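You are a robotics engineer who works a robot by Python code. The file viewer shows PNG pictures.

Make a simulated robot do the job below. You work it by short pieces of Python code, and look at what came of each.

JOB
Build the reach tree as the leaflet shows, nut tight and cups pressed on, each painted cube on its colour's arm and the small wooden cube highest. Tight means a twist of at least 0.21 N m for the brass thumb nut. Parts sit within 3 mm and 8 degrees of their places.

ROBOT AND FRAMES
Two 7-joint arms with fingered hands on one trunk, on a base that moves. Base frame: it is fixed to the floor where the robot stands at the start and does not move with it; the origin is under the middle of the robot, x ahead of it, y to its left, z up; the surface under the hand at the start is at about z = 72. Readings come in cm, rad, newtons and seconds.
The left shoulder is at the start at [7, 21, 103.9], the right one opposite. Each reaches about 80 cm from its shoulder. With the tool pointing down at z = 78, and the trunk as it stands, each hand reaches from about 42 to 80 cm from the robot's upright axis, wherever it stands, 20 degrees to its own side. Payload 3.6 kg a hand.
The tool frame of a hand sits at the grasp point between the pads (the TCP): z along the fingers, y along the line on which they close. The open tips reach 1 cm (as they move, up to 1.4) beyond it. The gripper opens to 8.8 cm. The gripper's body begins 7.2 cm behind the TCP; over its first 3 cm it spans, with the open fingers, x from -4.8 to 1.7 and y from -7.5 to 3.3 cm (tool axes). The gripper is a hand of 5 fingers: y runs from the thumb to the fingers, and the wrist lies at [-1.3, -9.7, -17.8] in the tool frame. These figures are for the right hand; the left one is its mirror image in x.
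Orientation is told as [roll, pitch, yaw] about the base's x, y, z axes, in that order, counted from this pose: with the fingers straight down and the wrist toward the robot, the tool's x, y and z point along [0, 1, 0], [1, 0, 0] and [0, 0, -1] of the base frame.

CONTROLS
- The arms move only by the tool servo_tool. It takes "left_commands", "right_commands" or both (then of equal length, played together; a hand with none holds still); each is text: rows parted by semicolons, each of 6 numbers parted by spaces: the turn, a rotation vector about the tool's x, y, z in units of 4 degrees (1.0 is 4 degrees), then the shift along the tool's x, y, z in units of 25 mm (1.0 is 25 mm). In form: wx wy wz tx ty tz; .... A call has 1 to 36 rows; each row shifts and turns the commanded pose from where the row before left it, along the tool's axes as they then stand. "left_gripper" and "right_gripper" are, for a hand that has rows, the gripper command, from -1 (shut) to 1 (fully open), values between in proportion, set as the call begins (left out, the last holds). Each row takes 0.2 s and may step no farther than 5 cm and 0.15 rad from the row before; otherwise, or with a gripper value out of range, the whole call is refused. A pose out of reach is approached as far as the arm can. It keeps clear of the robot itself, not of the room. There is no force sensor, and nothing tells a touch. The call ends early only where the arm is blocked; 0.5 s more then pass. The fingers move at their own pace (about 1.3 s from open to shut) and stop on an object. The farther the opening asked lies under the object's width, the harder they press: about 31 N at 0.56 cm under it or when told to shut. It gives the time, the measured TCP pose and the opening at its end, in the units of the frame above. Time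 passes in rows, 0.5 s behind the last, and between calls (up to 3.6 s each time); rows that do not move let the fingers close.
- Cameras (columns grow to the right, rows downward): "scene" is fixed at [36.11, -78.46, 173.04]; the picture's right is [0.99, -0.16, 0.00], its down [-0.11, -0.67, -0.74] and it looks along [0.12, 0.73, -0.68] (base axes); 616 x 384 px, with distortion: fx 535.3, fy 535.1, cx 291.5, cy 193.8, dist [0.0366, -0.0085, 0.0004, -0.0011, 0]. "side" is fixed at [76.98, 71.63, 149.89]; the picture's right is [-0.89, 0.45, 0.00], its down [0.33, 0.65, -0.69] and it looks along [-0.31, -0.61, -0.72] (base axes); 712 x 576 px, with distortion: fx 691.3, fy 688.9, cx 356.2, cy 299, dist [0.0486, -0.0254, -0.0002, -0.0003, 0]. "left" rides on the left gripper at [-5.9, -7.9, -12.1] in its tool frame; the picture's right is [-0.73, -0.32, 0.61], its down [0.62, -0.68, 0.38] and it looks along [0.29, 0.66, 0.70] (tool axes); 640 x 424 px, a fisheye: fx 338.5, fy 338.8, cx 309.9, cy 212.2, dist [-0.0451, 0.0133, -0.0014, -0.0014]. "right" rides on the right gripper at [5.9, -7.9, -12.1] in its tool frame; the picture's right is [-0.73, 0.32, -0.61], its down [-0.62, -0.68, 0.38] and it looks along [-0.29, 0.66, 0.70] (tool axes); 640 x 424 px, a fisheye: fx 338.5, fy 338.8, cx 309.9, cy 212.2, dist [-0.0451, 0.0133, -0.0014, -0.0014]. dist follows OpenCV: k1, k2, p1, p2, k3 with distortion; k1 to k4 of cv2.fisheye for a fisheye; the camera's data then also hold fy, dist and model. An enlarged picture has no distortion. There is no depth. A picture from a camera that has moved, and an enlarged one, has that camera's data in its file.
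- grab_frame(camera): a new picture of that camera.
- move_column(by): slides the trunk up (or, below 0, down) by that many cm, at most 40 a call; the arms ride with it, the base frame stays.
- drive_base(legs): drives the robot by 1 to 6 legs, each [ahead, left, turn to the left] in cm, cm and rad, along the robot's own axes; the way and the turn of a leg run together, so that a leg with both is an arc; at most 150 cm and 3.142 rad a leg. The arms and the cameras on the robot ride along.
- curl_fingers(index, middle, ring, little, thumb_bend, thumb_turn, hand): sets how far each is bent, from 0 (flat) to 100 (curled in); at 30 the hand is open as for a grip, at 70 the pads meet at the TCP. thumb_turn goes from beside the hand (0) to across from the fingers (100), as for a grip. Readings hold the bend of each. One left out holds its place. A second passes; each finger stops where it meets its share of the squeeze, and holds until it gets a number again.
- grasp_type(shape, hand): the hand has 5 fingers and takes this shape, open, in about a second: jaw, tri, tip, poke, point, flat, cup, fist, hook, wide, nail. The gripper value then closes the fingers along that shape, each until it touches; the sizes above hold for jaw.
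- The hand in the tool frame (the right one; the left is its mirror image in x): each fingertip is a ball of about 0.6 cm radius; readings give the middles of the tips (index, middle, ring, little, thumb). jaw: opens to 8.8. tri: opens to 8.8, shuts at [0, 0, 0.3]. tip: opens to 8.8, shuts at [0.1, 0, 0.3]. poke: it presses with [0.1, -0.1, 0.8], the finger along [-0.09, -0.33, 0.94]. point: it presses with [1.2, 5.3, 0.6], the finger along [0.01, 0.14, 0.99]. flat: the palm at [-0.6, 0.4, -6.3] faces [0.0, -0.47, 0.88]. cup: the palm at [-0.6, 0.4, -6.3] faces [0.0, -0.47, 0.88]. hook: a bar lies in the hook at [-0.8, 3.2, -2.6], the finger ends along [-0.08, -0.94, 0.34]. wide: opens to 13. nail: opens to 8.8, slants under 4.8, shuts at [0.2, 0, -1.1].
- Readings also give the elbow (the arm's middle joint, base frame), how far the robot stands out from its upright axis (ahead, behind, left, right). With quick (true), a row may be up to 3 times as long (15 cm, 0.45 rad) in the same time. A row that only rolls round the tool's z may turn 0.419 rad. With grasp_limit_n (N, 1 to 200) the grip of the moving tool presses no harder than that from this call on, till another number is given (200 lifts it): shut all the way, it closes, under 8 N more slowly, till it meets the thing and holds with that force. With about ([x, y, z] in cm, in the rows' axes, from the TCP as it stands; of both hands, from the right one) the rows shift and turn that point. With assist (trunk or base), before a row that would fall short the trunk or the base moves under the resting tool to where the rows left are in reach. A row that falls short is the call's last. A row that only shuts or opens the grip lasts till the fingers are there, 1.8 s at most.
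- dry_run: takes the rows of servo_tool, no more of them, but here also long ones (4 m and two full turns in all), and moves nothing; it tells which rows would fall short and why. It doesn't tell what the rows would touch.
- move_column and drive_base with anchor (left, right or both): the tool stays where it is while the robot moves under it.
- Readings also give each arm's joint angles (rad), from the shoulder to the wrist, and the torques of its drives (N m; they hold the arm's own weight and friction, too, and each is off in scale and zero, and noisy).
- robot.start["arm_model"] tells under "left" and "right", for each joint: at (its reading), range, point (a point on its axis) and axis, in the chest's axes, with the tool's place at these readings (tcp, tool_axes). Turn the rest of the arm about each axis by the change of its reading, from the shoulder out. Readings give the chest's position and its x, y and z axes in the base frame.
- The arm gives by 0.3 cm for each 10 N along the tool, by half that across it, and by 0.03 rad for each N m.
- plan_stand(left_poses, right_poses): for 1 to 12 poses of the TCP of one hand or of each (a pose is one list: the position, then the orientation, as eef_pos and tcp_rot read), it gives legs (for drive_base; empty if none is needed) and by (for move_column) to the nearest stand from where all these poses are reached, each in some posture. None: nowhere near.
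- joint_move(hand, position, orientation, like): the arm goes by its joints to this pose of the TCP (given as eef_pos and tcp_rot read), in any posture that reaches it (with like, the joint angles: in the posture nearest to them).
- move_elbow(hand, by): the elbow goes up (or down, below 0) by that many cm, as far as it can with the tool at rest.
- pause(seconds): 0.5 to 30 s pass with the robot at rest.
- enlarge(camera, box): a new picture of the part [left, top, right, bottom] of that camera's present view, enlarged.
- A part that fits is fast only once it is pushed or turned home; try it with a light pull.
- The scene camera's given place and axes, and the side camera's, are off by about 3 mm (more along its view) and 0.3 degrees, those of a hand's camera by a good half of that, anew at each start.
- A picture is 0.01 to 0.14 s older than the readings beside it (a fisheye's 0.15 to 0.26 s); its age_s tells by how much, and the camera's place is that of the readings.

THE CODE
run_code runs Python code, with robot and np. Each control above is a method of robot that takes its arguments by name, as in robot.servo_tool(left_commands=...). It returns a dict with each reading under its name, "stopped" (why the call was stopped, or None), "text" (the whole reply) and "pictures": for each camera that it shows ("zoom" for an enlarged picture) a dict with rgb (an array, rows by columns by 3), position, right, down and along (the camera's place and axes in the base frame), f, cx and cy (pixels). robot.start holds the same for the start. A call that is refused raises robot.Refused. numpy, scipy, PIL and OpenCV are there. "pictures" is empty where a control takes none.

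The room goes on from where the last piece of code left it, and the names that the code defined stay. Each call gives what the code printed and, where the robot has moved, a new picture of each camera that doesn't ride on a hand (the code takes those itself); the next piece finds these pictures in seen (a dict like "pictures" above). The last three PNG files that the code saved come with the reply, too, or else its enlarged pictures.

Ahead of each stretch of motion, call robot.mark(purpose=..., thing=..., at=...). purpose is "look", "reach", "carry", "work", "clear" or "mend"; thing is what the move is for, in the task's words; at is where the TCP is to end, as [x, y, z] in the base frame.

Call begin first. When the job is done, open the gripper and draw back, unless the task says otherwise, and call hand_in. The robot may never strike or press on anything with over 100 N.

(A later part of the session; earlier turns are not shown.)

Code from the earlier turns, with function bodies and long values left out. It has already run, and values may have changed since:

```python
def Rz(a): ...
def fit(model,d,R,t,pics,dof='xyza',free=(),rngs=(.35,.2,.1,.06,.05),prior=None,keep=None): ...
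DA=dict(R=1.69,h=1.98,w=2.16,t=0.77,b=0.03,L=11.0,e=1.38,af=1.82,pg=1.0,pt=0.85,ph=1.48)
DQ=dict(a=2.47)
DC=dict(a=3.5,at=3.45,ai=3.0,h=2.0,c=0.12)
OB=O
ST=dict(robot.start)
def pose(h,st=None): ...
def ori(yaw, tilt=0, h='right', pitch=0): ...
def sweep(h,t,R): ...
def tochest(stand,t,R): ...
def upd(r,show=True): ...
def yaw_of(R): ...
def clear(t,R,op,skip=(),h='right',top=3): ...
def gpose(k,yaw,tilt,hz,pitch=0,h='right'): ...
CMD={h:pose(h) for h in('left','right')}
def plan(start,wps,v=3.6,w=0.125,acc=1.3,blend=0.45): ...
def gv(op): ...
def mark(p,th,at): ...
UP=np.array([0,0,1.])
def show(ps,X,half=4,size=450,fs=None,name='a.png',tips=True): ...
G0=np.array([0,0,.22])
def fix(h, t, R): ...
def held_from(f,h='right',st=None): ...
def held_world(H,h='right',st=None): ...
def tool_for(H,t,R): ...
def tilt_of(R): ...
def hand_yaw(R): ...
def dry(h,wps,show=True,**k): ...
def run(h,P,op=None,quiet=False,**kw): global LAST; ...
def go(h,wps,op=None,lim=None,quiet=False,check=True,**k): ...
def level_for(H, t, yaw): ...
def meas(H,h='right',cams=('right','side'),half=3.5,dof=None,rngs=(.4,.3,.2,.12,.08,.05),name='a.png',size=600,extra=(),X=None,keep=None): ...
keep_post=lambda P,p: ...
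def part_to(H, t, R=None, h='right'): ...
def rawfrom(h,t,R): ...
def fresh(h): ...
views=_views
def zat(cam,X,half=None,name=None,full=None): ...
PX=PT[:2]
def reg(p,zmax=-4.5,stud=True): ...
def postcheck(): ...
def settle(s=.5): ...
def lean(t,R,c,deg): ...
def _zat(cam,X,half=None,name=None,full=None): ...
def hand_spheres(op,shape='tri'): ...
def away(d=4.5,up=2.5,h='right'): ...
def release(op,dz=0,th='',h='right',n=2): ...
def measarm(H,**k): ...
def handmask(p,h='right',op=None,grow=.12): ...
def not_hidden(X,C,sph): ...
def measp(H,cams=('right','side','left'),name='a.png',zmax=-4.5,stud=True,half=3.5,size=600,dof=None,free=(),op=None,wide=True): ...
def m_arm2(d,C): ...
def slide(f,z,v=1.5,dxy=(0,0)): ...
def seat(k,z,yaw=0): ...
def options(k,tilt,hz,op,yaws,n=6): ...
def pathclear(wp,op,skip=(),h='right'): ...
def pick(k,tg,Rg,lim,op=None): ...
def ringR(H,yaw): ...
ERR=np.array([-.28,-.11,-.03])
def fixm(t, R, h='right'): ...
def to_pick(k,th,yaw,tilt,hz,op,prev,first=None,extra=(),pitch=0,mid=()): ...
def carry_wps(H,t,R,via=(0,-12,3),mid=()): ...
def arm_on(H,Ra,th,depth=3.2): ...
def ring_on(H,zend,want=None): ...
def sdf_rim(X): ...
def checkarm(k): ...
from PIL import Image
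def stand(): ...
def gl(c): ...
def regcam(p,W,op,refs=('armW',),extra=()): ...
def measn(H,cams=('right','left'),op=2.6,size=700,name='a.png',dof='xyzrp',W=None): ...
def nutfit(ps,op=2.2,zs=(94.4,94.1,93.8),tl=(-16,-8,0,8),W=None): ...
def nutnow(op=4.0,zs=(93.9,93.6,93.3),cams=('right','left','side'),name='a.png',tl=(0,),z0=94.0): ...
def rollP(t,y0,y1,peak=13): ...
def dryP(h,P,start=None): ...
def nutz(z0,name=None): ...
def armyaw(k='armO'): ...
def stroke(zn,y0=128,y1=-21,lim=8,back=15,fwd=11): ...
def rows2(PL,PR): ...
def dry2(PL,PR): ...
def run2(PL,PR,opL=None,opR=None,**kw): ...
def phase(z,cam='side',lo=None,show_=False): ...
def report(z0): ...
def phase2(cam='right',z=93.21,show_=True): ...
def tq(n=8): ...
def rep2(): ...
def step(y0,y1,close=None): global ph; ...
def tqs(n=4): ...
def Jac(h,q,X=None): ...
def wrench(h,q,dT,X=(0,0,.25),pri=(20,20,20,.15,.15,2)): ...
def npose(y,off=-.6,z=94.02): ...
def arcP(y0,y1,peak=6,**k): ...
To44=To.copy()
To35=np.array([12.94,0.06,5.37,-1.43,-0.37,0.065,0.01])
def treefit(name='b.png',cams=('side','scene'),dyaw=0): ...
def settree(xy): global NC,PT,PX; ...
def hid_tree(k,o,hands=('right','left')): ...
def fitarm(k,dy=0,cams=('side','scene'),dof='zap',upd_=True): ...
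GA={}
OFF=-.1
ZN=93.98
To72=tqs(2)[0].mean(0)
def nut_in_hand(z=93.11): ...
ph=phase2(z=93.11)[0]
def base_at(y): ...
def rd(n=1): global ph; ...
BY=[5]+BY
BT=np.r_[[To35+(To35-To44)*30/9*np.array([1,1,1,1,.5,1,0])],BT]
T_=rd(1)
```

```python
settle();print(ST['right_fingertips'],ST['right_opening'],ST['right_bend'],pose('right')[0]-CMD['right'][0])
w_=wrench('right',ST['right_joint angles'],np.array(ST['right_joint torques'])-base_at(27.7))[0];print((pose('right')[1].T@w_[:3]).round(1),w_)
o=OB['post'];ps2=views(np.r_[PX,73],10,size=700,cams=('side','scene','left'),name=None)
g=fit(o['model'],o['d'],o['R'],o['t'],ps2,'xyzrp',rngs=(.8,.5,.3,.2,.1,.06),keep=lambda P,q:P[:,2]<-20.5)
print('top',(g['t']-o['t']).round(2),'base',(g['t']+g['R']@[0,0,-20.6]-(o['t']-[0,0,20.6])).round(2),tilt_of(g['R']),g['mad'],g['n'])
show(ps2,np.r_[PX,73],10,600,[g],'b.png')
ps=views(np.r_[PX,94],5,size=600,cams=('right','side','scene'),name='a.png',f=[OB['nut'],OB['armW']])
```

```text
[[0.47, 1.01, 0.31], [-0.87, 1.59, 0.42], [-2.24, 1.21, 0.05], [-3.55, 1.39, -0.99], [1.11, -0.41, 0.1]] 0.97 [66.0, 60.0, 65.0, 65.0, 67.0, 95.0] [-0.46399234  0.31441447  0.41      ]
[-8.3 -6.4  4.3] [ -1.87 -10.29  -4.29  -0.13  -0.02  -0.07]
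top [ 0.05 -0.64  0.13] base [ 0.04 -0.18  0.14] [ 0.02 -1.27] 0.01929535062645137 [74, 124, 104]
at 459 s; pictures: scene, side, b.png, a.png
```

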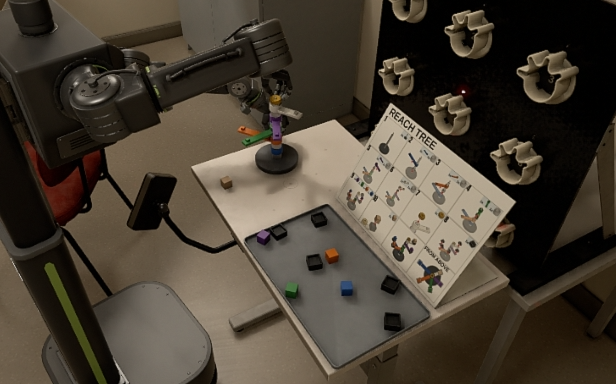

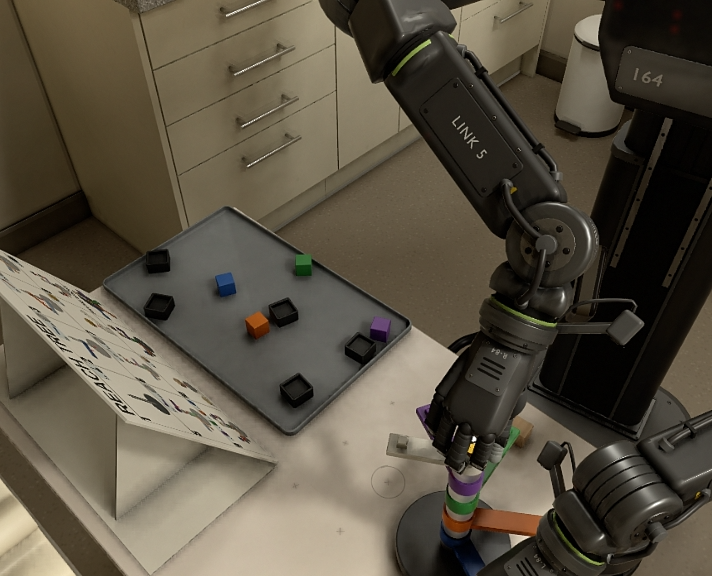

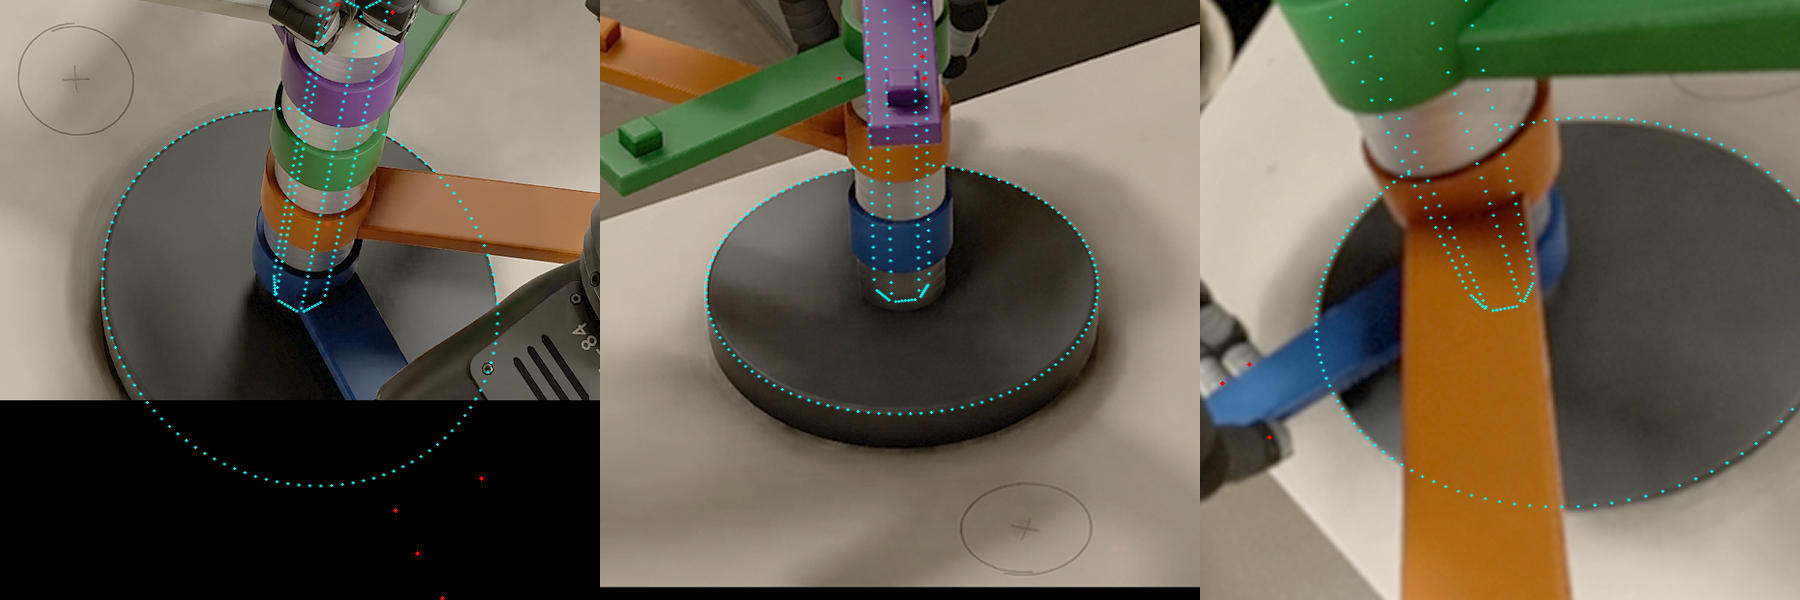

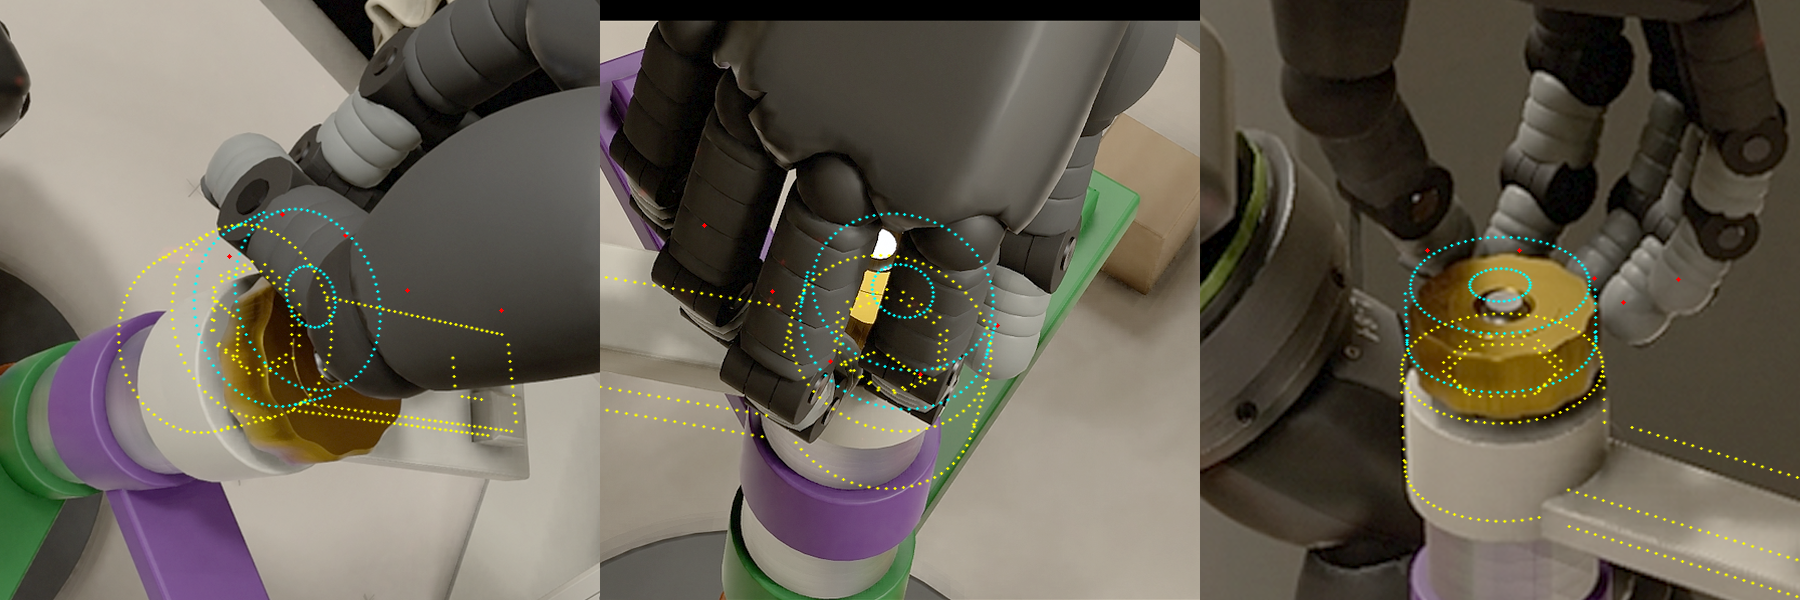

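```python
mark('mend','reach tree: let it settle flat',pose('right')[0])
run('right',[CMD['right']],2.2,quiet=True);run('right',[CMD['right']],4.4,quiet=True);To28=tqs(3)[0].mean(0);print(To28,base_at(27.7))
TG=np.zeros(3);g=treefit();settree(g['t'][:2])
for k in ['armO','armG','armP','armW']:
    GA[k],ps=fitarm(k,0,cams=('side','scene','right'));OB[k]=dict(OB[k],t=np.r_[PX,GA[k]['t'][2]],R=Rz(GA[k]['yaw']))
print(phase2(z=93.11),nut_in_hand())
for a in T_: print(wrench('right',ST['right_joint angles'],np.array(a)-To28,X=(-.4,0,.25))[0])
```

```text
[13.01333333  0.14333333  5.22       -1.41       -0.40666667 -0.00666667
  0.03      ] [12.80413889  0.10866667  5.32944444 -1.46041667 -0.38013889  0.01025
  0.01      ]
base moved [ 0.04 -0.15  0.  ] 0.011 [72, 121]
armO [51.83 46.37 79.37] yaw 145.67 tilt [ 0.11 -0.  ] mad 0.022 [135, 166, 78]
armG [51.83 46.37 83.17] yaw -152.96 tilt [ 0.07 -0.01] mad 0.018 [182, 182, 161]
armP [51.83 46.37 86.92] yaw -94.86 tilt [-0.44 -0.  ] mad 0.02 [118, 222, 139]
armW [51.83 46.37 90.71] yaw -37.34 tilt [-0.19 -0.  ] mad 0.011 [143, 217, 29]
(23.0, -0.02, 9.3) [-0.27 -0.11  0.15]
[ 3.72 -2.28  1.04 -0.14 -0.05 -0.24]
[ 3.41 -6.79  1.7  -0.15 -0.1  -0.21]
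at 462 s; pictures: scene, side, b.png, a.png
```

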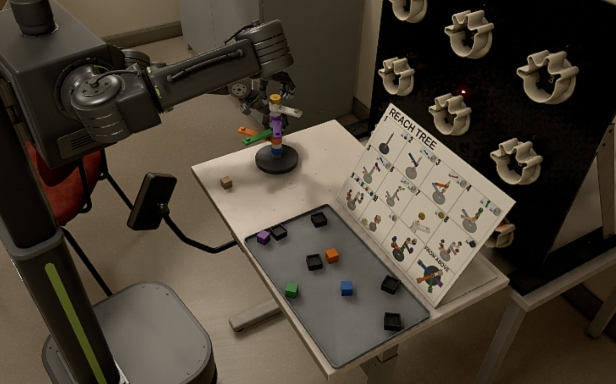

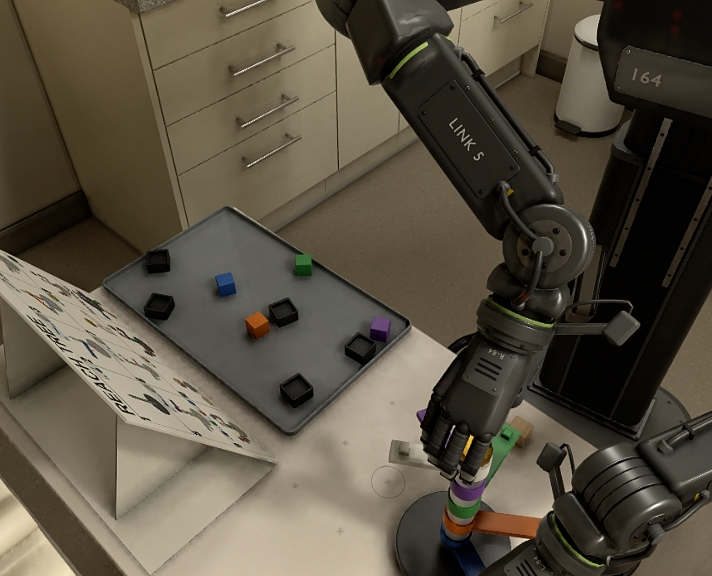

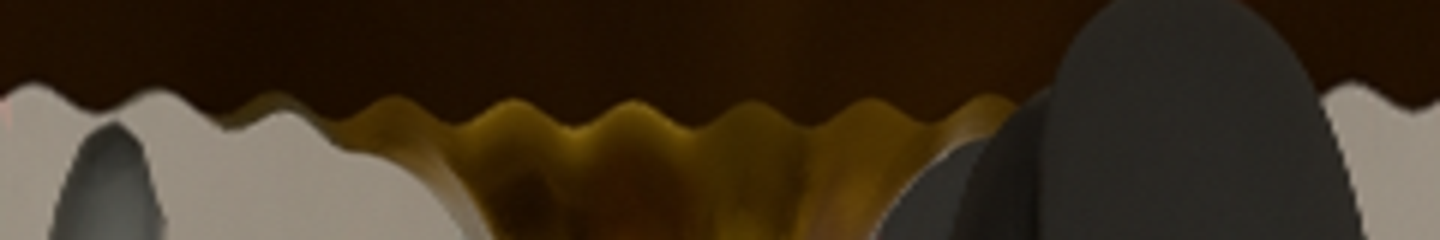

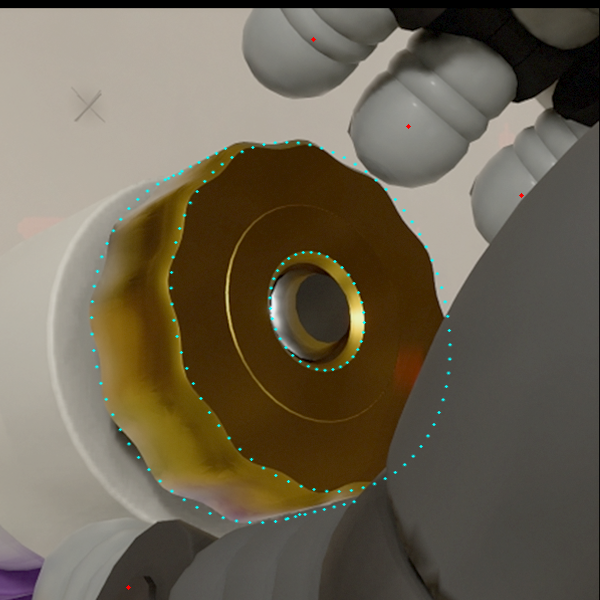

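```python
ph=23.0;ZN=93.97;OFF=.08
def nip(y0=48,y1=28,op=1.2,off=None):
    global ph
    off=OFF if off is None else off
    mark('reach','brass thumb nut: fresh grip',npose(y0,off,ZN)[0]+ERR)
    run('right',plan(CMD['right'],[npose(y0,off,ZN)],w=.145),4.0,quiet=True)
    mark('work','brass thumb nut',npose(y1,off,ZN)[0]+ERR)
    run('right',[CMD['right']]+arcP(y0,y1,7,off=off,z=ZN),op,quiet=True,grasp_limit_n=200)
    T=np.array(ST['right_joint torques']);q=ST['right_joint angles'];tips=ST['right_fingertips'];o_=ST['right_opening'];R_=pose('right')[1]
    run('right',[CMD['right']],4.0,quiet=True);T0=np.r_[[ST['right_joint torques']],tqs(1)[0]].mean(0)
    p_=phase2(z=93.1)[0];d=(ph-p_+8)%30-8;ph=p_
    w_=wrench('right',q,T-T0,X=(0,0,.25))[0]
    print('nut turned',d,'phase',p_,'F tool',(R_.T@w_[:3]).round(1),'M',w_[3:],'op',o_,tips[:2],tips[4],'in hand',nut_in_hand(),'white',armyaw('armW'));return d,w_
upd(robot.grasp_type(shape='tri',hand='right'))
d,w_=nip()
```

```text
nut turned 1.5 phase 21.5 F tool [3.6 1.9 0.5] M [ 0.1   0.05 -0.04] op 1.75 [[1.46, 1.35, 0.25], [-0.95, 1.65, 0.18]] [-0.4, -1.64, 0.22] in hand [-0.03  0.06  0.11] white -37.76
at 470 s; pictures: scene, side, b.png, a.png
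```

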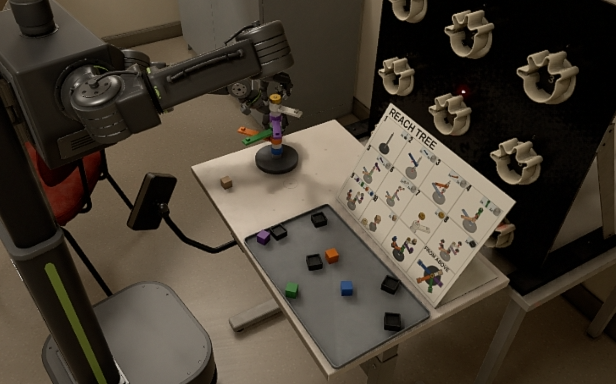

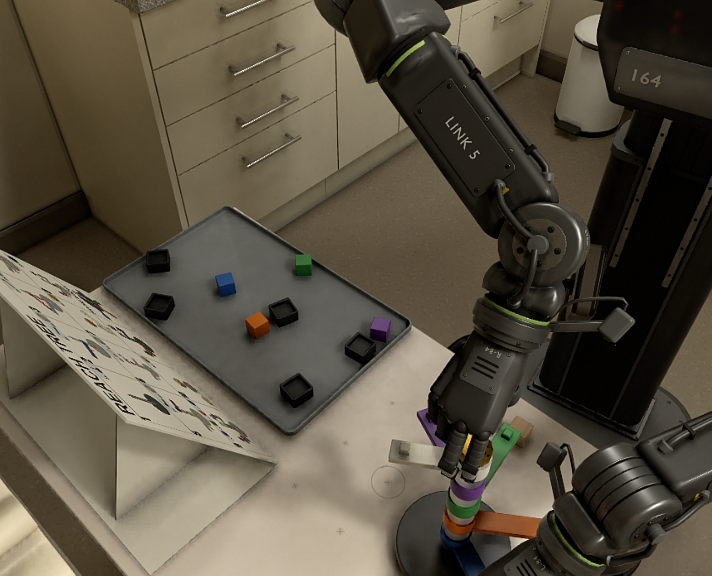

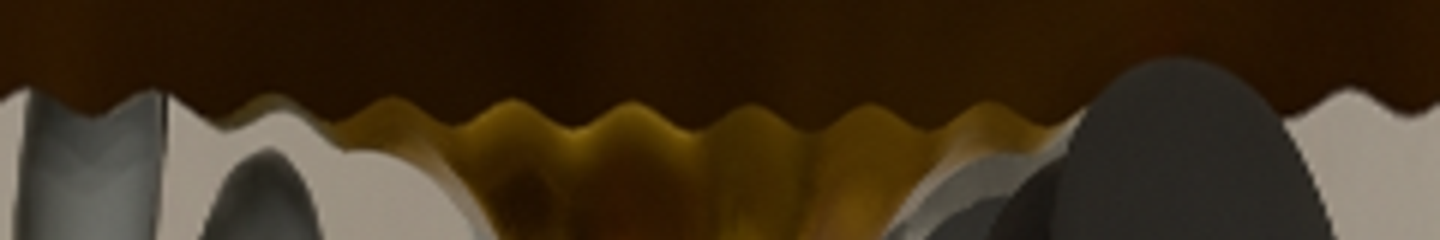

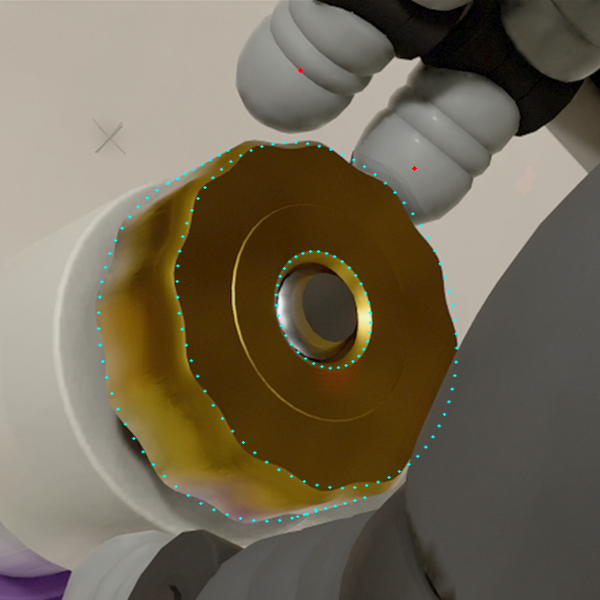

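```python
BY=[5,28,35,44,58,72];BT=np.r_[[BT[0]],[To28],BT[1:]]
OFF=-.8
def now(tag=''):
    R_=pose('right')[1];y=hand_yaw(R_);T=np.array(ST['right_joint torques']);w_=wrench('right',ST['right_joint angles'],T-base_at(y),X=(OFF,0,.25))[0];F_=R_.T@w_[:3];tp=ST['right_fingertips']
    print(tag,'yaw',round(y,1),'F tool',F_.round(1),'M',w_[3:],'mid',tp[1],'ring',tp[2],'thumb',tp[4],ST['right_bend']);return F_,w_,tp
def nip2(y0=52,steps=(12,12),b=(63,70,64)):
    global ph
    mark('reach','brass thumb nut: fresh grip',npose(y0,OFF,ZN)[0]+ERR)
    run('right',plan(CMD['right'],[npose(y0,OFF,ZN)],w=.145),4.2,quiet=True)
    mark('work','brass thumb nut',npose(y0-sum(steps),OFF,ZN)[0]+ERR)
    upd(robot.curl_fingers(middle=b[0],ring=b[1],thumb_bend=b[2],hand='right'));F_,w_,tp=now('closed');y=y0
    for s_ in steps:
        if abs(F_[0])>6 or tp[4][0]>.45: print('stop early');break
        run('right',arcP(y,y-s_,7,off=OFF,z=ZN),quiet=True);y-=s_;F_,w_,tp=now('turned')
    pic=robot.grab_frame(camera='right')['pictures']['right']['rgb']
    run('right',[CMD['right']],4.2,quiet=True);settle();now('open')
    p_=phase2(z=93.1)[0];d=(ph-p_+5)%30-5;ph=p_;print('nut turned',d,'phase',p_,'in hand',nut_in_hand(),'white',armyaw('armW'))
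    Image.fromarray(pic).save('c.png')
upd(robot.grasp_type(shape='jaw',hand='right'))
nip2()
```

```text
closed yaw 52.5 F tool [ 1.  -3.   1.9] M [ 0.12 -0.01 -0.1 ] mid [-0.82, 1.78, 0.5] ring [-2.43, 1.0, 0.21] thumb [0.4, -1.69, 0.28] [51.0, 58.0, 65.0, 51.0, 63.0, 100.0]
turned yaw 40.9 F tool [-1.5 -4.5  2.1] M [ 0.16  0.05 -0.18] mid [-0.82, 1.78, 0.5] ring [-2.43, 1.12, 0.31] thumb [-0.02, -1.79, 0.32] [51.0, 58.0, 64.0, 51.0, 62.0, 100.0]
turned yaw 29.2 F tool [-0.4 -3.3  1.2] M [-0.12 -0.03 -0.37] mid [-0.82, 1.78, 0.5] ring [-2.45, 1.17, 0.32] thumb [-0.24, -1.88, 0.42] [51.0, 58.0, 63.0, 51.0, 62.0, 100.0]
open yaw 28.6 F tool [-0.1  0.4  0. ] M [-0.01  0.04  0.  ] mid [-0.89, 2.73, 0.34] ring [-2.31, 2.74, 0.05] thumb [-0.05, -2.78, 0.27] [48.0, 51.0, 50.0, 46.0, 51.0, 100.0]
nut turned 7.0 phase 14.5 in hand [-0.96 -0.03  0.16] white -39.6
at 478 s; pictures: scene, side, b.png, a.png, c.png
```

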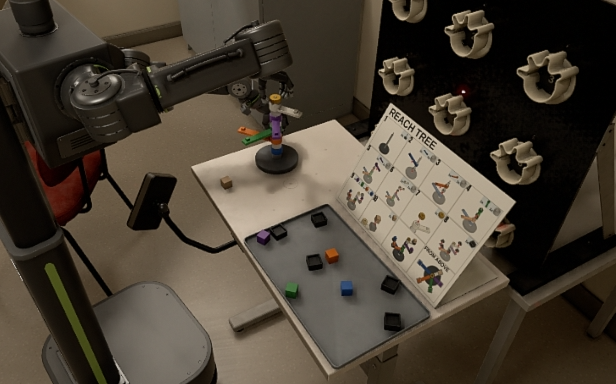

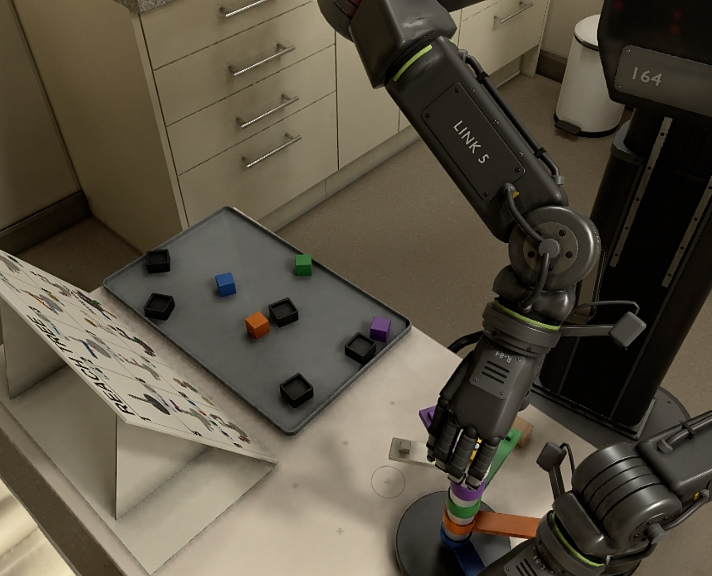

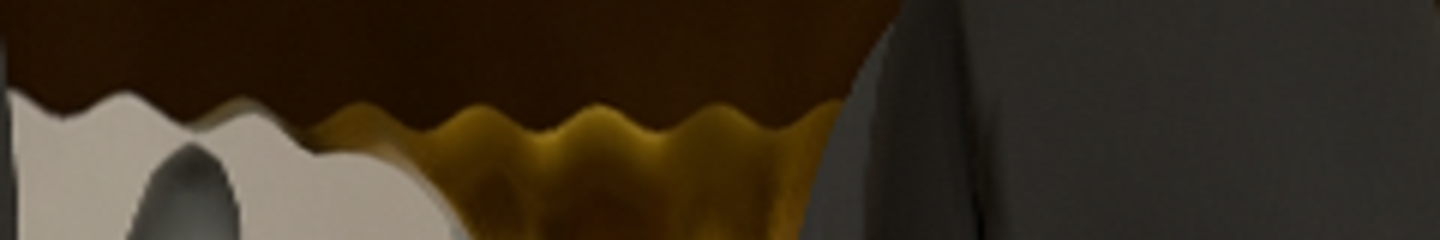

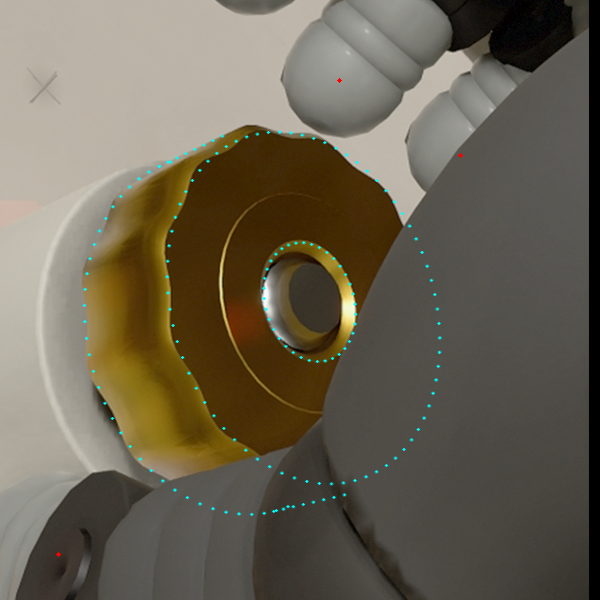

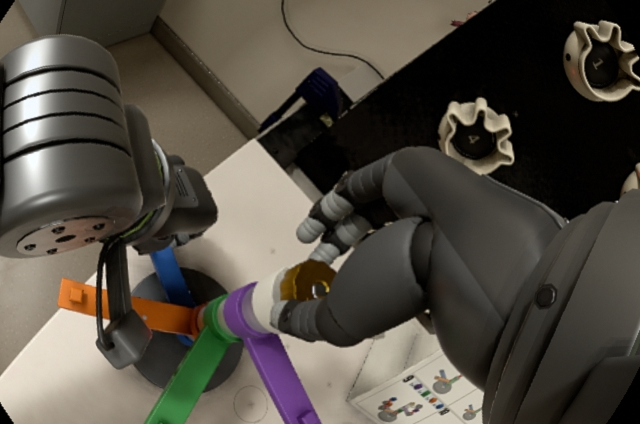

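```python
OFF=-.7
def nip3(y0=62,steps=(22,12),b=(63,70,64)):
    global ph
    mark('reach','brass thumb nut: fresh grip',npose(y0,OFF,ZN)[0]+ERR)
    run('right',plan(CMD['right'],[npose(y0,OFF,ZN)],w=.145),4.2,quiet=True)
    mark('work','brass thumb nut',npose(y0-sum(steps),OFF,ZN)[0]+ERR)
    upd(robot.curl_fingers(middle=b[0],ring=b[1],thumb_bend=b[2],hand='right'));F_,w_,tp=now('closed');y=y0
    for s_ in steps:
        if abs(F_[0])>6 or tp[4][0]>.55: print('stop early');break
        run('right',arcP(y,y-s_,7,off=OFF,z=ZN),quiet=True);y-=s_;F_,w_,tp=now('turned');print('    left',ST['left_joint torques'],ST['left_fingertips'][0])
    if abs(F_[0])<5: settle();now('held')
    run('right',[CMD['right']],4.2,quiet=True);settle();now('open');print('    left',ST['left_joint torques'],ST['left_fingertips'][0])
    p_=phase2(z=93.1)[0];d=(ph-p_+5)%30-5;ph=p_;print('nut turned',d,'phase',p_,'in hand',nut_in_hand(),'white',armyaw('armW'),'green',armyaw('armG'))
nip3()
TG=np.zeros(3);g=treefit()
```

```text
closed yaw 62.7 F tool [-0.1  1.4  1.6] M [ 0.07  0.11 -0.06] mid [-1.02, 1.8, 0.52] ring [-2.37, 0.87, 0.11] thumb [0.13, -1.7, 0.42] [51.0, 57.0, 67.0, 50.0, 64.0, 100.0]
turned yaw 40.9 F tool [2.9 4.5 3.1] M [-0.09 -0.13 -0.37] mid [-1.03, 2.07, 0.59] ring [-2.52, 0.81, 0.13] thumb [-0.32, -1.8, 0.29] [51.0, 56.0, 67.0, 50.0, 61.0, 100.0]
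    left [14.37, -1.41, 2.55, 3.8, 0.18, 0.73, 0.11] [-0.48, 1.01, 0.3]
turned yaw 28.8 F tool [0.7 2.  1.9] M [-0.08 -0.05 -0.23] mid [-1.03, 2.07, 0.59] ring [-2.5, 0.85, 0.11] thumb [0.02, -1.31, 0.21] [51.0, 55.0, 66.0, 50.0, 63.0, 100.0]
    left [13.85, -0.28, 2.56, 3.55, 0.11, 0.64, 0.13] [-0.48, 1.01, 0.3]
held yaw 28.8 F tool [-0.3  1.6  1.4] M [-0.04 -0.07 -0.22] mid [-1.03, 2.07, 0.59] ring [-2.5, 0.85, 0.11] thumb [0.02, -1.31, 0.21] [51.0, 55.0, 66.0, 50.0, 63.0, 100.0]
open yaw 28.4 F tool [-0.9 -1.1 -0.8] M [0.16 0.02 0.08] mid [-0.95, 2.8, 0.33] ring [-2.4, 2.7, 0.04] thumb [0.0, -2.81, 0.31] [47.0, 50.0, 51.0, 45.0, 51.0, 100.0]
    left [14.19, -0.45, 2.81, 3.16, 0.0, 0.62, 0.13] [-0.48, 1.01, 0.3]
nut turned 12.0 phase 2.5 in hand [-0.79  0.02  0.14] white -39.65 green -154.05
base moved [-0.  0.  0.] 0.011 [77, 117]
at 486 s; pictures: scene, side, a.png, b.png
```

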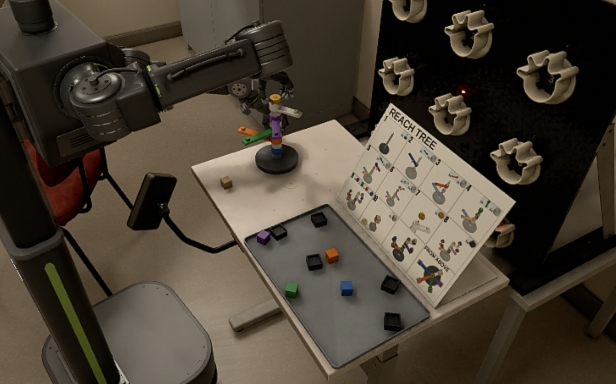

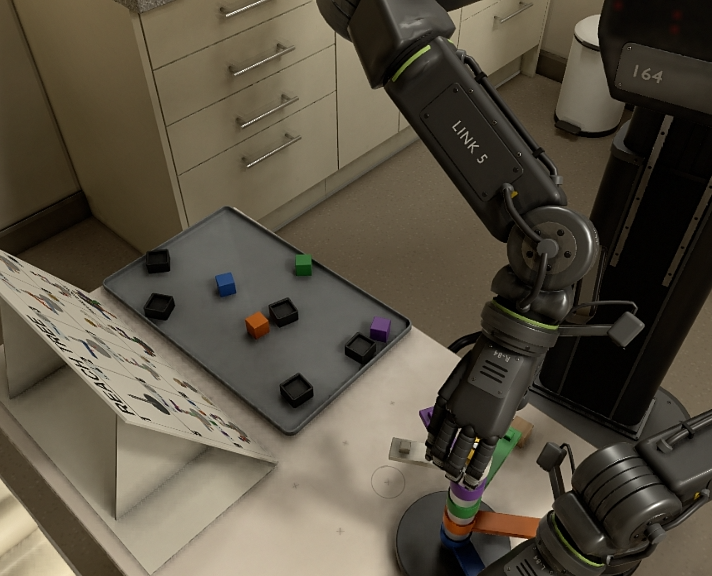

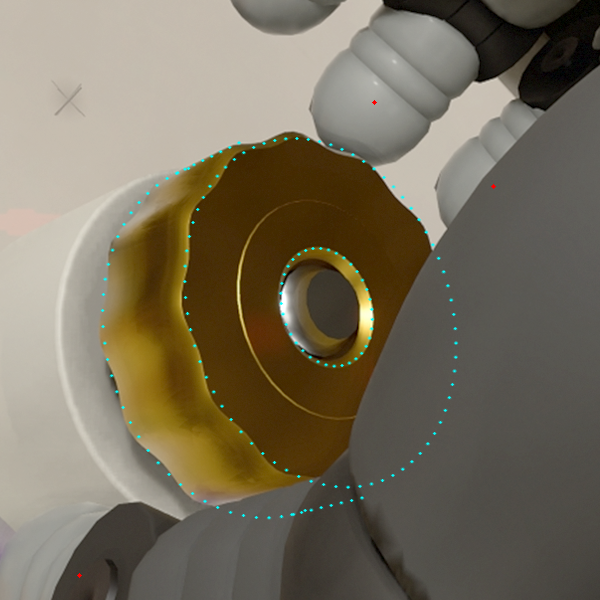

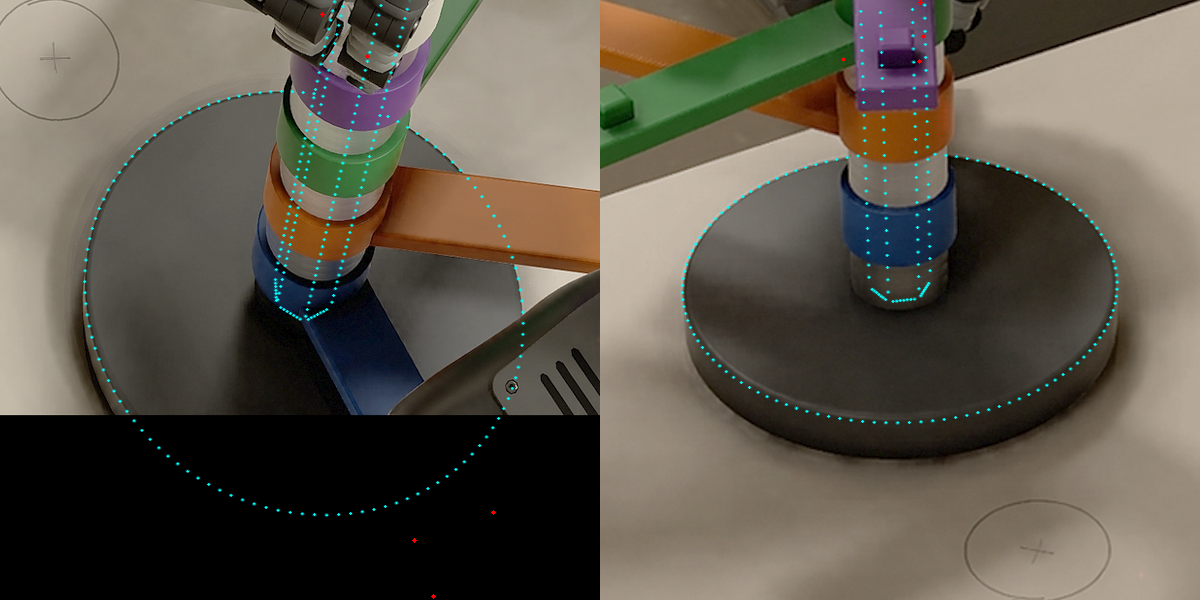

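```python
for k in ['armB','armO','armG','armP','armW']:
    GA[k],ps=fitarm(k,0,cams=('side','scene','left') if k=='armB' else ('side','scene','right'));OB[k]=dict(OB[k],t=np.r_[PX,GA[k]['t'][2]],R=Rz(GA[k]['yaw']))
print({k:(o['t'].round(1),round(yaw_of(o['R']),1)) for k,o in OB.items() if k[0]=='c'});print(DC,DQ,DA)
for k in ['c1','c2','c3','c4','c5']:
    y0=yaw_of(OB[k]['R']);ys=[y for y in (y0+90*np.arange(-3,4)) if -115<y<135]
    print(k,[(round(y),clear(*gpose(k,y,0,1.3),4.2,[k],top=2)) for y in ys])
for k in ['cubeP','cubeG','cubeO','cubeB','cubeW']:
    y0=yaw_of(OB[k]['R']);ys=[y for y in (y0+90*np.arange(-3,4)) if -115<y<135]
    print(k,[(round(y),clear(*gpose(k,y,0,1.8),3.4,[k,'c1','c2','c3','c4','c5'],top=2)) for y in ys])
```

```text
armB [51.83 46.37 75.59] yaw 87.07 tilt [0.31 0.  ] mad 0.02 [111, 74]
armO [51.83 46.37 79.36] yaw 145.47 tilt [ 0.11 -0.  ] mad 0.017 [136, 163, 71]
armG [51.83 46.37 83.18] yaw -153.31 tilt [0.27 0.  ] mad 0.017 [175, 182, 137]
armP [51.83 46.37 86.94] yaw -96.61 tilt [-0.01  0.01] mad 0.015 [126, 261, 151]
armW [51.83 46.37 90.71] yaw -39.62 tilt [-0.12 -0.  ] mad 0.013 [125, 219, 34]
{'cubeP': (array([43.9, 14.3, 72.4]), -43.1), 'cubeO': (array([59.6,  5.4, 72.4]), 12.7), 'cubeB': (array([60.9, -4.7, 72.4]), -6.4), 'cubeG': (array([48.3, -3.2, 72.4]), -24.5), 'cubeW': (array([36.1, 37.5, 72. ]), 25.0), 'c1': (array([48. , 15.9, 72.4]), 26.2), 'c2': (array([59.1, 18.6, 72.4]), 12.1), 'c3': (array([55.1,  4.5, 72.4]), 3.0), 'c4': (array([71.3, -5.1, 72.4]), -40.0), 'c5': (array([ 68.6, -14.9,  72.4]), -16.9)}
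{'a': 3.41, 'at': 3.4, 'ai': 3.0, 'h': 1.89, 'c': 0.12} {'a': 2.45} {'R': 1.686, 'h': 1.965, 'w': 2.16, 't': 0.76, 'b': 0.035, 'L': 11.0, 'e': 1.41, 'af': 1.84, 'pg': 1.0, 'pt': 0.85, 'ph': 1.48, 'ai': 1.645}
c1 [(-64, [('rim', -0.1), ('cubeP', 1.64)]), (26, [('cubeP', -0.85), ('rim', 1.1)]), (116, [('rim', -0.23), ('cubeP', 2.37)])]
c2 [(-78, [('rim', 1.02), ('armP', 5.72)]), (12, [('rim', 1.54), ('leaf', 5.09)]), (102, [('rim', 0.86), ('leaf', 6.21)])]
c3 [(-87, [('cubeO', 2.63), ('cubeG', 4.92)]), (3, [('cubeO', -0.69), ('cubeB', 5.05)]), (93, [('cubeO', 1.57), ('cubeB', 5.63)])]
c4 [(-40, [('rim', 0.28), ('leaf', 3.3)]), (50, [('rim', -0.22), ('leaf', 2.28)])]
c5 [(-107, [('rim', -0.09), ('c4', 4.06)]), (-17, [('rim', 0.12), ('c4', 6.94)]), (73, [('rim', 0.3), ('c4', 3.47)])]
cubeP [(-43, [('rim', 0.55), ('cubeO', 11.97)]), (47, [('rim', 0.72), ('cubeO', 12.02)])]
cubeG [(-114, [('rim', 0.28), ('cubeO', 9.31)]), (-24, [('rim', 0.58), ('cubeB', 7.29)]), (66, [('rim', 0.55), ('cubeB', 7.31)])]
cubeO [(-77, [('cubeB', 4.29), ('cubeG', 8.39)]), (13, [('cubeB', 5.58), ('rim', 5.91)]), (103, [('cubeB', 5.0), ('rim', 6.82)])]
cubeB [(-96, [('cubeO', 5.24), ('cubeG', 7.6)]), (-6, [('cubeG', 7.26), ('cubeO', 7.61)]), (84, [('cubeO', 4.92), ('rim', 8.81)])]
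cubeW [(-65, [('armG', 4.89), ('armO', 6.75)]), (25, [('armG', 3.88), ('post', 7.42)]), (115, [('armG', 2.71), ('armP', 6.92)])]
at 486 s; pictures: 2190_zoom.png, 2192_zoom.png, 2194_zoom.png
```

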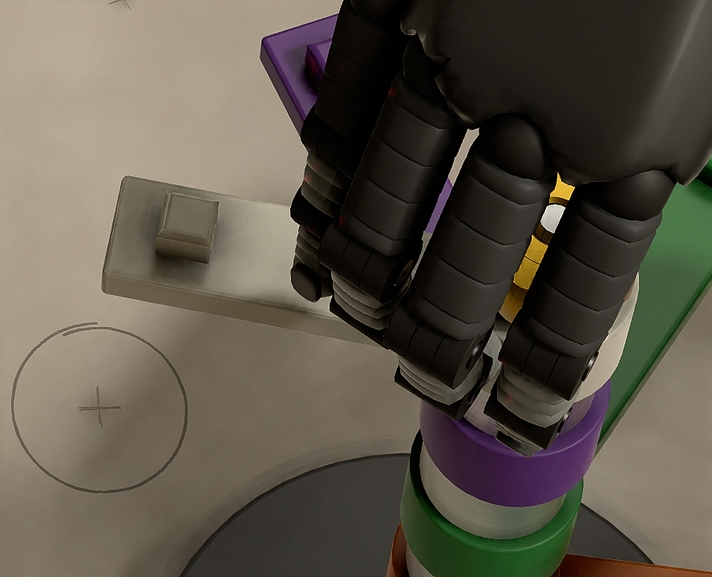

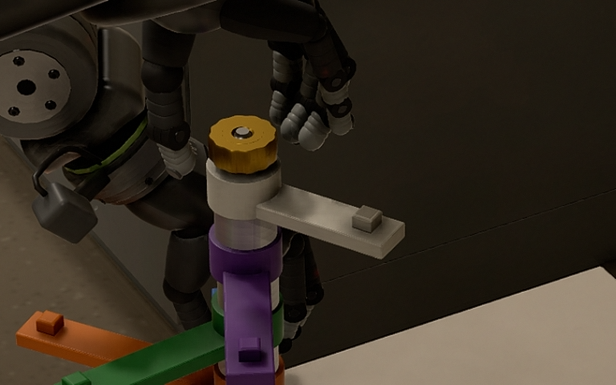

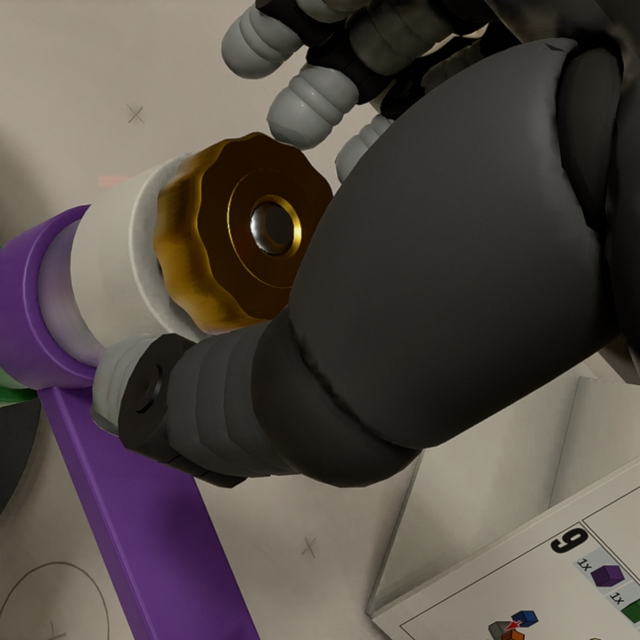

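```python
ARMS=dict(B='armB',O='armO',G='armG',P='armP',W='armW')
def peg(a): o=OB[ARMS[a]];return o['t']+o['R']@[o['d']['L'],0,.8]
def cup_goal(a,k=0): return dict(OB['c2'],t=peg(a),R=Rz(yaw_of(OB[ARMS[a]]['R'])+90*k))
tmp={('x'+a):cup_goal(a) for a in ARMS};tmp.update({('y'+a):dict(OB['cubeO'],t=peg(a)+[0,0,1.0],R=tmp['x'+a]['R']) for a in 'BOGP'})
OB.update(tmp)
for a in ARMS:
    y0=yaw_of(OB[ARMS[a]]['R']);ys=[y for y in (y0+90*np.arange(-3,4)) if -60<y<145]
    for y in ys:
        R_=ori(y,0);print(a,peg(a).round(1),round(y),'cup',clear(peg(a)+[0,0,1.3]-R_@G0,R_,4.4,['x'+a]+['y'+b for b in ARMS],top=3),'cube',clear(peg(a)+[0,0,2.85]-R_@G0,R_,3.4,['x'+a,'y'+a],top=2))
for k in tmp: del OB[k]
def marg(s,t_,y):
    r=sweep('right',*tochest(s,t_,ori(y,0)))
    if r is None: return -1
    Q,mg,El,Wr=r;ok=((El[:,1]*-1>21)|((El[:,0]>19)&(El[:,1]*-1>5)))&(El[:,2]+s[3]>98);return np.where(ok,mg[0],-1).max()
PO={'c1':(OB['c1']['t']+[0,0,1.6],-64),'c2':(OB['c2']['t']+[0,0,1.5],12),'c3':(OB['c3']['t']+[0,0,1.5],93),'c4':(OB['c4']['t']+[0,0,1.5],-40),'c5':(OB['c5']['t']+[0,0,1.5],-17),
 'qP':(OB['cubeP']['t']+[0,0,2],47),'qG':(OB['cubeG']['t']+[0,0,2],-24),'qO':(OB['cubeO']['t']+[0,0,2],13),'qB':(OB['cubeB']['t']+[0,0,2],-6),'qW':(OB['cubeW']['t']+[0,0,2],25),
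 'B':(peg('B')+[0,0,1.5],-3),'O':(peg('O')+[0,0,1.5],55.5),'G':(peg('G')+[0,0,1.5],27),'P':(peg('P')+[0,0,1.5],-6.6),'P2':(peg('P')+[0,0,1.5],83.4),'W':(peg('W')+[0,0,1.5],50.4)}
s0=stand();print(s0)
for dh,dx,dz in [(0,0,0),(0,0,-8),(10,0,-6),(15,0,0),(15,0,-6),(20,0,0),(20,0,-6),(25,0,0),(25,0,-4)]:
    s=[s0[0]+dx,s0[1],s0[2]+dh,s0[3]+dz];print(dh,dx,dz,{k:round(float(marg(s,*v)),2) for k,v in PO.items()})
```

```text
B [52.5 58.9 76.4] -3 cup [('armB', 1.48), ('xO', 5.28), ('armG', 6.06)] cube [('armB', 2.15), ('yO', 5.49)]
B [52.5 58.9 76.4] 87 cup [('nut', -3.03), ('post', -2.02), ('armW', -1.7)] cube [('nut', -1.8), ('post', -1.09)]
O [42.8 52.6 80.2] -35 cup [('armO', 0.62), ('armG', 3.65), ('xG', 3.93)] cube [('armO', 2.15), ('xG', 4.18)]
O [42.8 52.6 80.2] 55 cup [('armO', 1.48), ('armP', 4.57), ('armW', 4.71)] cube [('armO', 2.15), ('armW', 4.56)]
G [43.3 42.1 84. ] 27 cup [('armG', 0.62), ('xP', 2.08), ('armP', 2.15)] cube [('armG', 2.15), ('xP', 2.37)]
G [43.3 42.1 84. ] 117 cup [('armG', 1.48), ('armW', 3.08), ('nut', 3.16)] cube [('armG', 2.15), ('nut', 3.16)]
P [50.9 38.4 87.7] -7 cup [('armP', 1.48), ('xW', 1.6), ('armW', 2.3)] cube [('xW', 1.7), ('armP', 2.15)]
P [50.9 38.4 87.7] 83 cup [('armP', 0.62), ('xW', 0.86), ('armW', 0.93)] cube [('xW', 1.23), ('nut', 1.46)]
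W [56.8 42.2 91.5] -40 cup [('armW', 0.75), ('nut', 0.77), ('post', 1.97)] cube [('nut', 1.6), ('armW', 2.15)]
W [56.8 42.2 91.5] 50 cup [('armW', 1.48), ('xP', 3.33), ('nut', 4.21)] cube [('armW', 2.15), ('yP', 3.91)]
W [56.8 42.2 91.5] 140 cup [('nut', 0.29), ('armW', 0.62), ('post', 1.43)] cube [('nut', 1.08), ('armW', 2.15)]
[0.11, 20.75, np.float64(29.507326449237397), 120.8]
0 0 0 {'c1': -0.06, 'c2': 0.59, 'c3': 0.65, 'c4': 0.63, 'c5': 1.01, 'qP': 0.45, 'qG': 0.33, 'qO': 0.83, 'qB': 0.83, 'qW': 0.15, 'B': -1.0, 'O': 0.57, 'G': 0.29, 'P': 0.19, 'P2': 0.77, 'W': 0.63}
0 0 -8 {'c1': -0.08, 'c2': 0.48, 'c3': 0.62, 'c4': 0.49, 'c5': 0.91, 'qP': 0.21, 'qG': 0.2, 'qO': 0.62, 'qB': 0.58, 'qW': 0.13, 'B': -1.0, 'O': 0.54, 'G': 0.29, 'P': 0.2, 'P2': 0.7, 'W': 0.59}
10 0 -6 {'c1': -0.07, 'c2': 0.51, 'c3': 0.42, 'c4': 0.58, 'c5': 0.61, 'qP': 0.21, 'qG': 0.25, 'qO': 0.51, 'qB': 0.4, 'qW': 0.06, 'B': 0.27, 'O': 0.49, 'G': 0.23, 'P': 0.13, 'P2': 0.56, 'W': 0.54}
15 0 0 {'c1': -0.02, 'c2': 0.59, 'c3': 0.47, 'c4': 0.74, 'c5': 0.85, 'qP': 0.39, 'qG': 0.36, 'qO': 0.75, 'qB': 0.56, 'qW': 0.04, 'B': 0.32, 'O': 0.5, 'G': 0.18, 'P': 0.11, 'P2': 0.56, 'W': 0.59}
15 0 -6 {'c1': -0.04, 'c2': 0.53, 'c3': 0.33, 'c4': 0.64, 'c5': 0.51, 'qP': 0.19, 'qG': 0.18, 'qO': 0.37, 'qB': 0.3, 'qW': 0.02, 'B': 0.26, 'O': 0.46, 'G': 0.17, 'P': 0.1, 'P2': 0.49, 'W': 0.53}
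20 0 0 {'c1': 0.03, 'c2': 0.61, 'c3': 0.37, 'c4': 0.78, 'c5': 0.69, 'qP': 0.38, 'qG': 0.35, 'qO': 0.48, 'qB': 0.5, 'qW': 0.01, 'B': 0.3, 'O': 0.48, 'G': 0.15, 'P': 0.06, 'P2': 0.5, 'W': 0.56}
20 0 -6 {'c1': 0.02, 'c2': 0.51, 'c3': 0.26, 'c4': 0.66, 'c5': 0.41, 'qP': 0.19, 'qG': 0.14, 'qO': 0.28, 'qB': 0.27, 'qW': -0.03, 'B': 0.25, 'O': 0.43, 'G': 0.13, 'P': 0.03, 'P2': 0.42, 'W': 0.47}
25 0 0 {'c1': 0.07, 'c2': 0.63, 'c3': 0.29, 'c4': 0.82, 'c5': 0.66, 'qP': 0.31, 'qG': 0.35, 'qO': 0.43, 'qB': 0.46, 'qW': -0.02, 'B': 0.29, 'O': 0.46, 'G': 0.12, 'P': 0.04, 'P2': 0.44, 'W': 0.51}
25 0 -4 {'c1': 0.09, 'c2': 0.43, 'c3': 0.23, 'c4': 0.62, 'c5': 0.46, 'qP': 0.25, 'qG': 0.17, 'qO': 0.29, 'qB': 0.27, 'qW': -0.05, 'B': 0.24, 'O': 0.42, 'G': 0.11, 'P': 0.01, 'P2': 0.39, 'W': 0.48}
at 486 s; pictures: none, as the robot has not moved
```

```python
mark('clear','brass thumb nut and blue arm',pose('right')[0])
upd(robot.grasp_type(shape='tri',hand='right'))
tg,Rg=gpose('c2',12.1,0,1.25);tc,Rc=fixm(tg,Rg);t,R=CMD['right']
wpR=[(t+[0,0,3.6],R,1.5),(t+[3,-12,3.6],R),(tc+8*UP,Rc),(tc+2.8*UP,Rc,1.5)]
t,R=CMD['left'];park=(np.array([27,66,104.]),ori(-3,0,'left'))
wpL=[(t+[0,0,3.5],R,1.3),(t+[-3,4,12],R),park]
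PL=[CMD['left']]*2+plan(CMD['left'],wpL);PR=plan(CMD['right'],wpR)
print(len(PL),len(PR),dry2(PL,PR));pathclear(wpR,6,['nut'])
assert 'every row is in reach' in dry2(PL,PR)
mark('reach','first cup; left hand clears the tree',tg)
run2(PL,PR,4.6,4.4);settle();print((pose('right')[0]-tg).round(2))
def look_pick(k,op,extra=()):
    o=OB[k];ps=views(o['t']+[0,0,2],5,size=600,f=[o]+[OB[e] for e in extra],cams=('right','side','scene'))
    kp=lambda P,q:not_hidden(P@o['R'].T+o['t'],q['position'],handmask(None,op=op))
    for p in (ps[:1],ps[1:]):
        g=fit(o['model'],o['d'],o['R'],o['t'],p,'xya',keep=kp);print(p[0]['cam'],(g['t']-o['t']).round(2),round(g['yaw']-yaw_of(o['R']),1),round(g['mad'],3),g['n'])
look_pick('c2',4.4)
```

```text
17 16 every row is in reach
least room [('armW', 1.94), ('c2', 2.14), ('post', 2.79)]
left t=490.7 [ 26.78  65.75 104.17] err [-0.22 -0.25  0.17] [ 0.29 -0.01  0.02] open 4.48 q [0.859, 1.325, -0.709, 2.185, 1.388, -1.164, 0.225] chest z 120.07
right t=490.7 [58.95 18.63 76.83] err [-0.44 -0.05  0.11] [-0.18  0.18  0.35] open 4.45 q [1.358, 0.967, -2.161, 1.752, 0.375, -0.843, 1.852] chest z 120.07
[-0.16  0.06  2.95]
right [-0.1 -0.   0. ] -0.1 0.007 [146]
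side [ 0.01 -0.01  0.  ] -0.0 0.011 [144, 169]
at 491 s; pictures: scene, side, a.png
```

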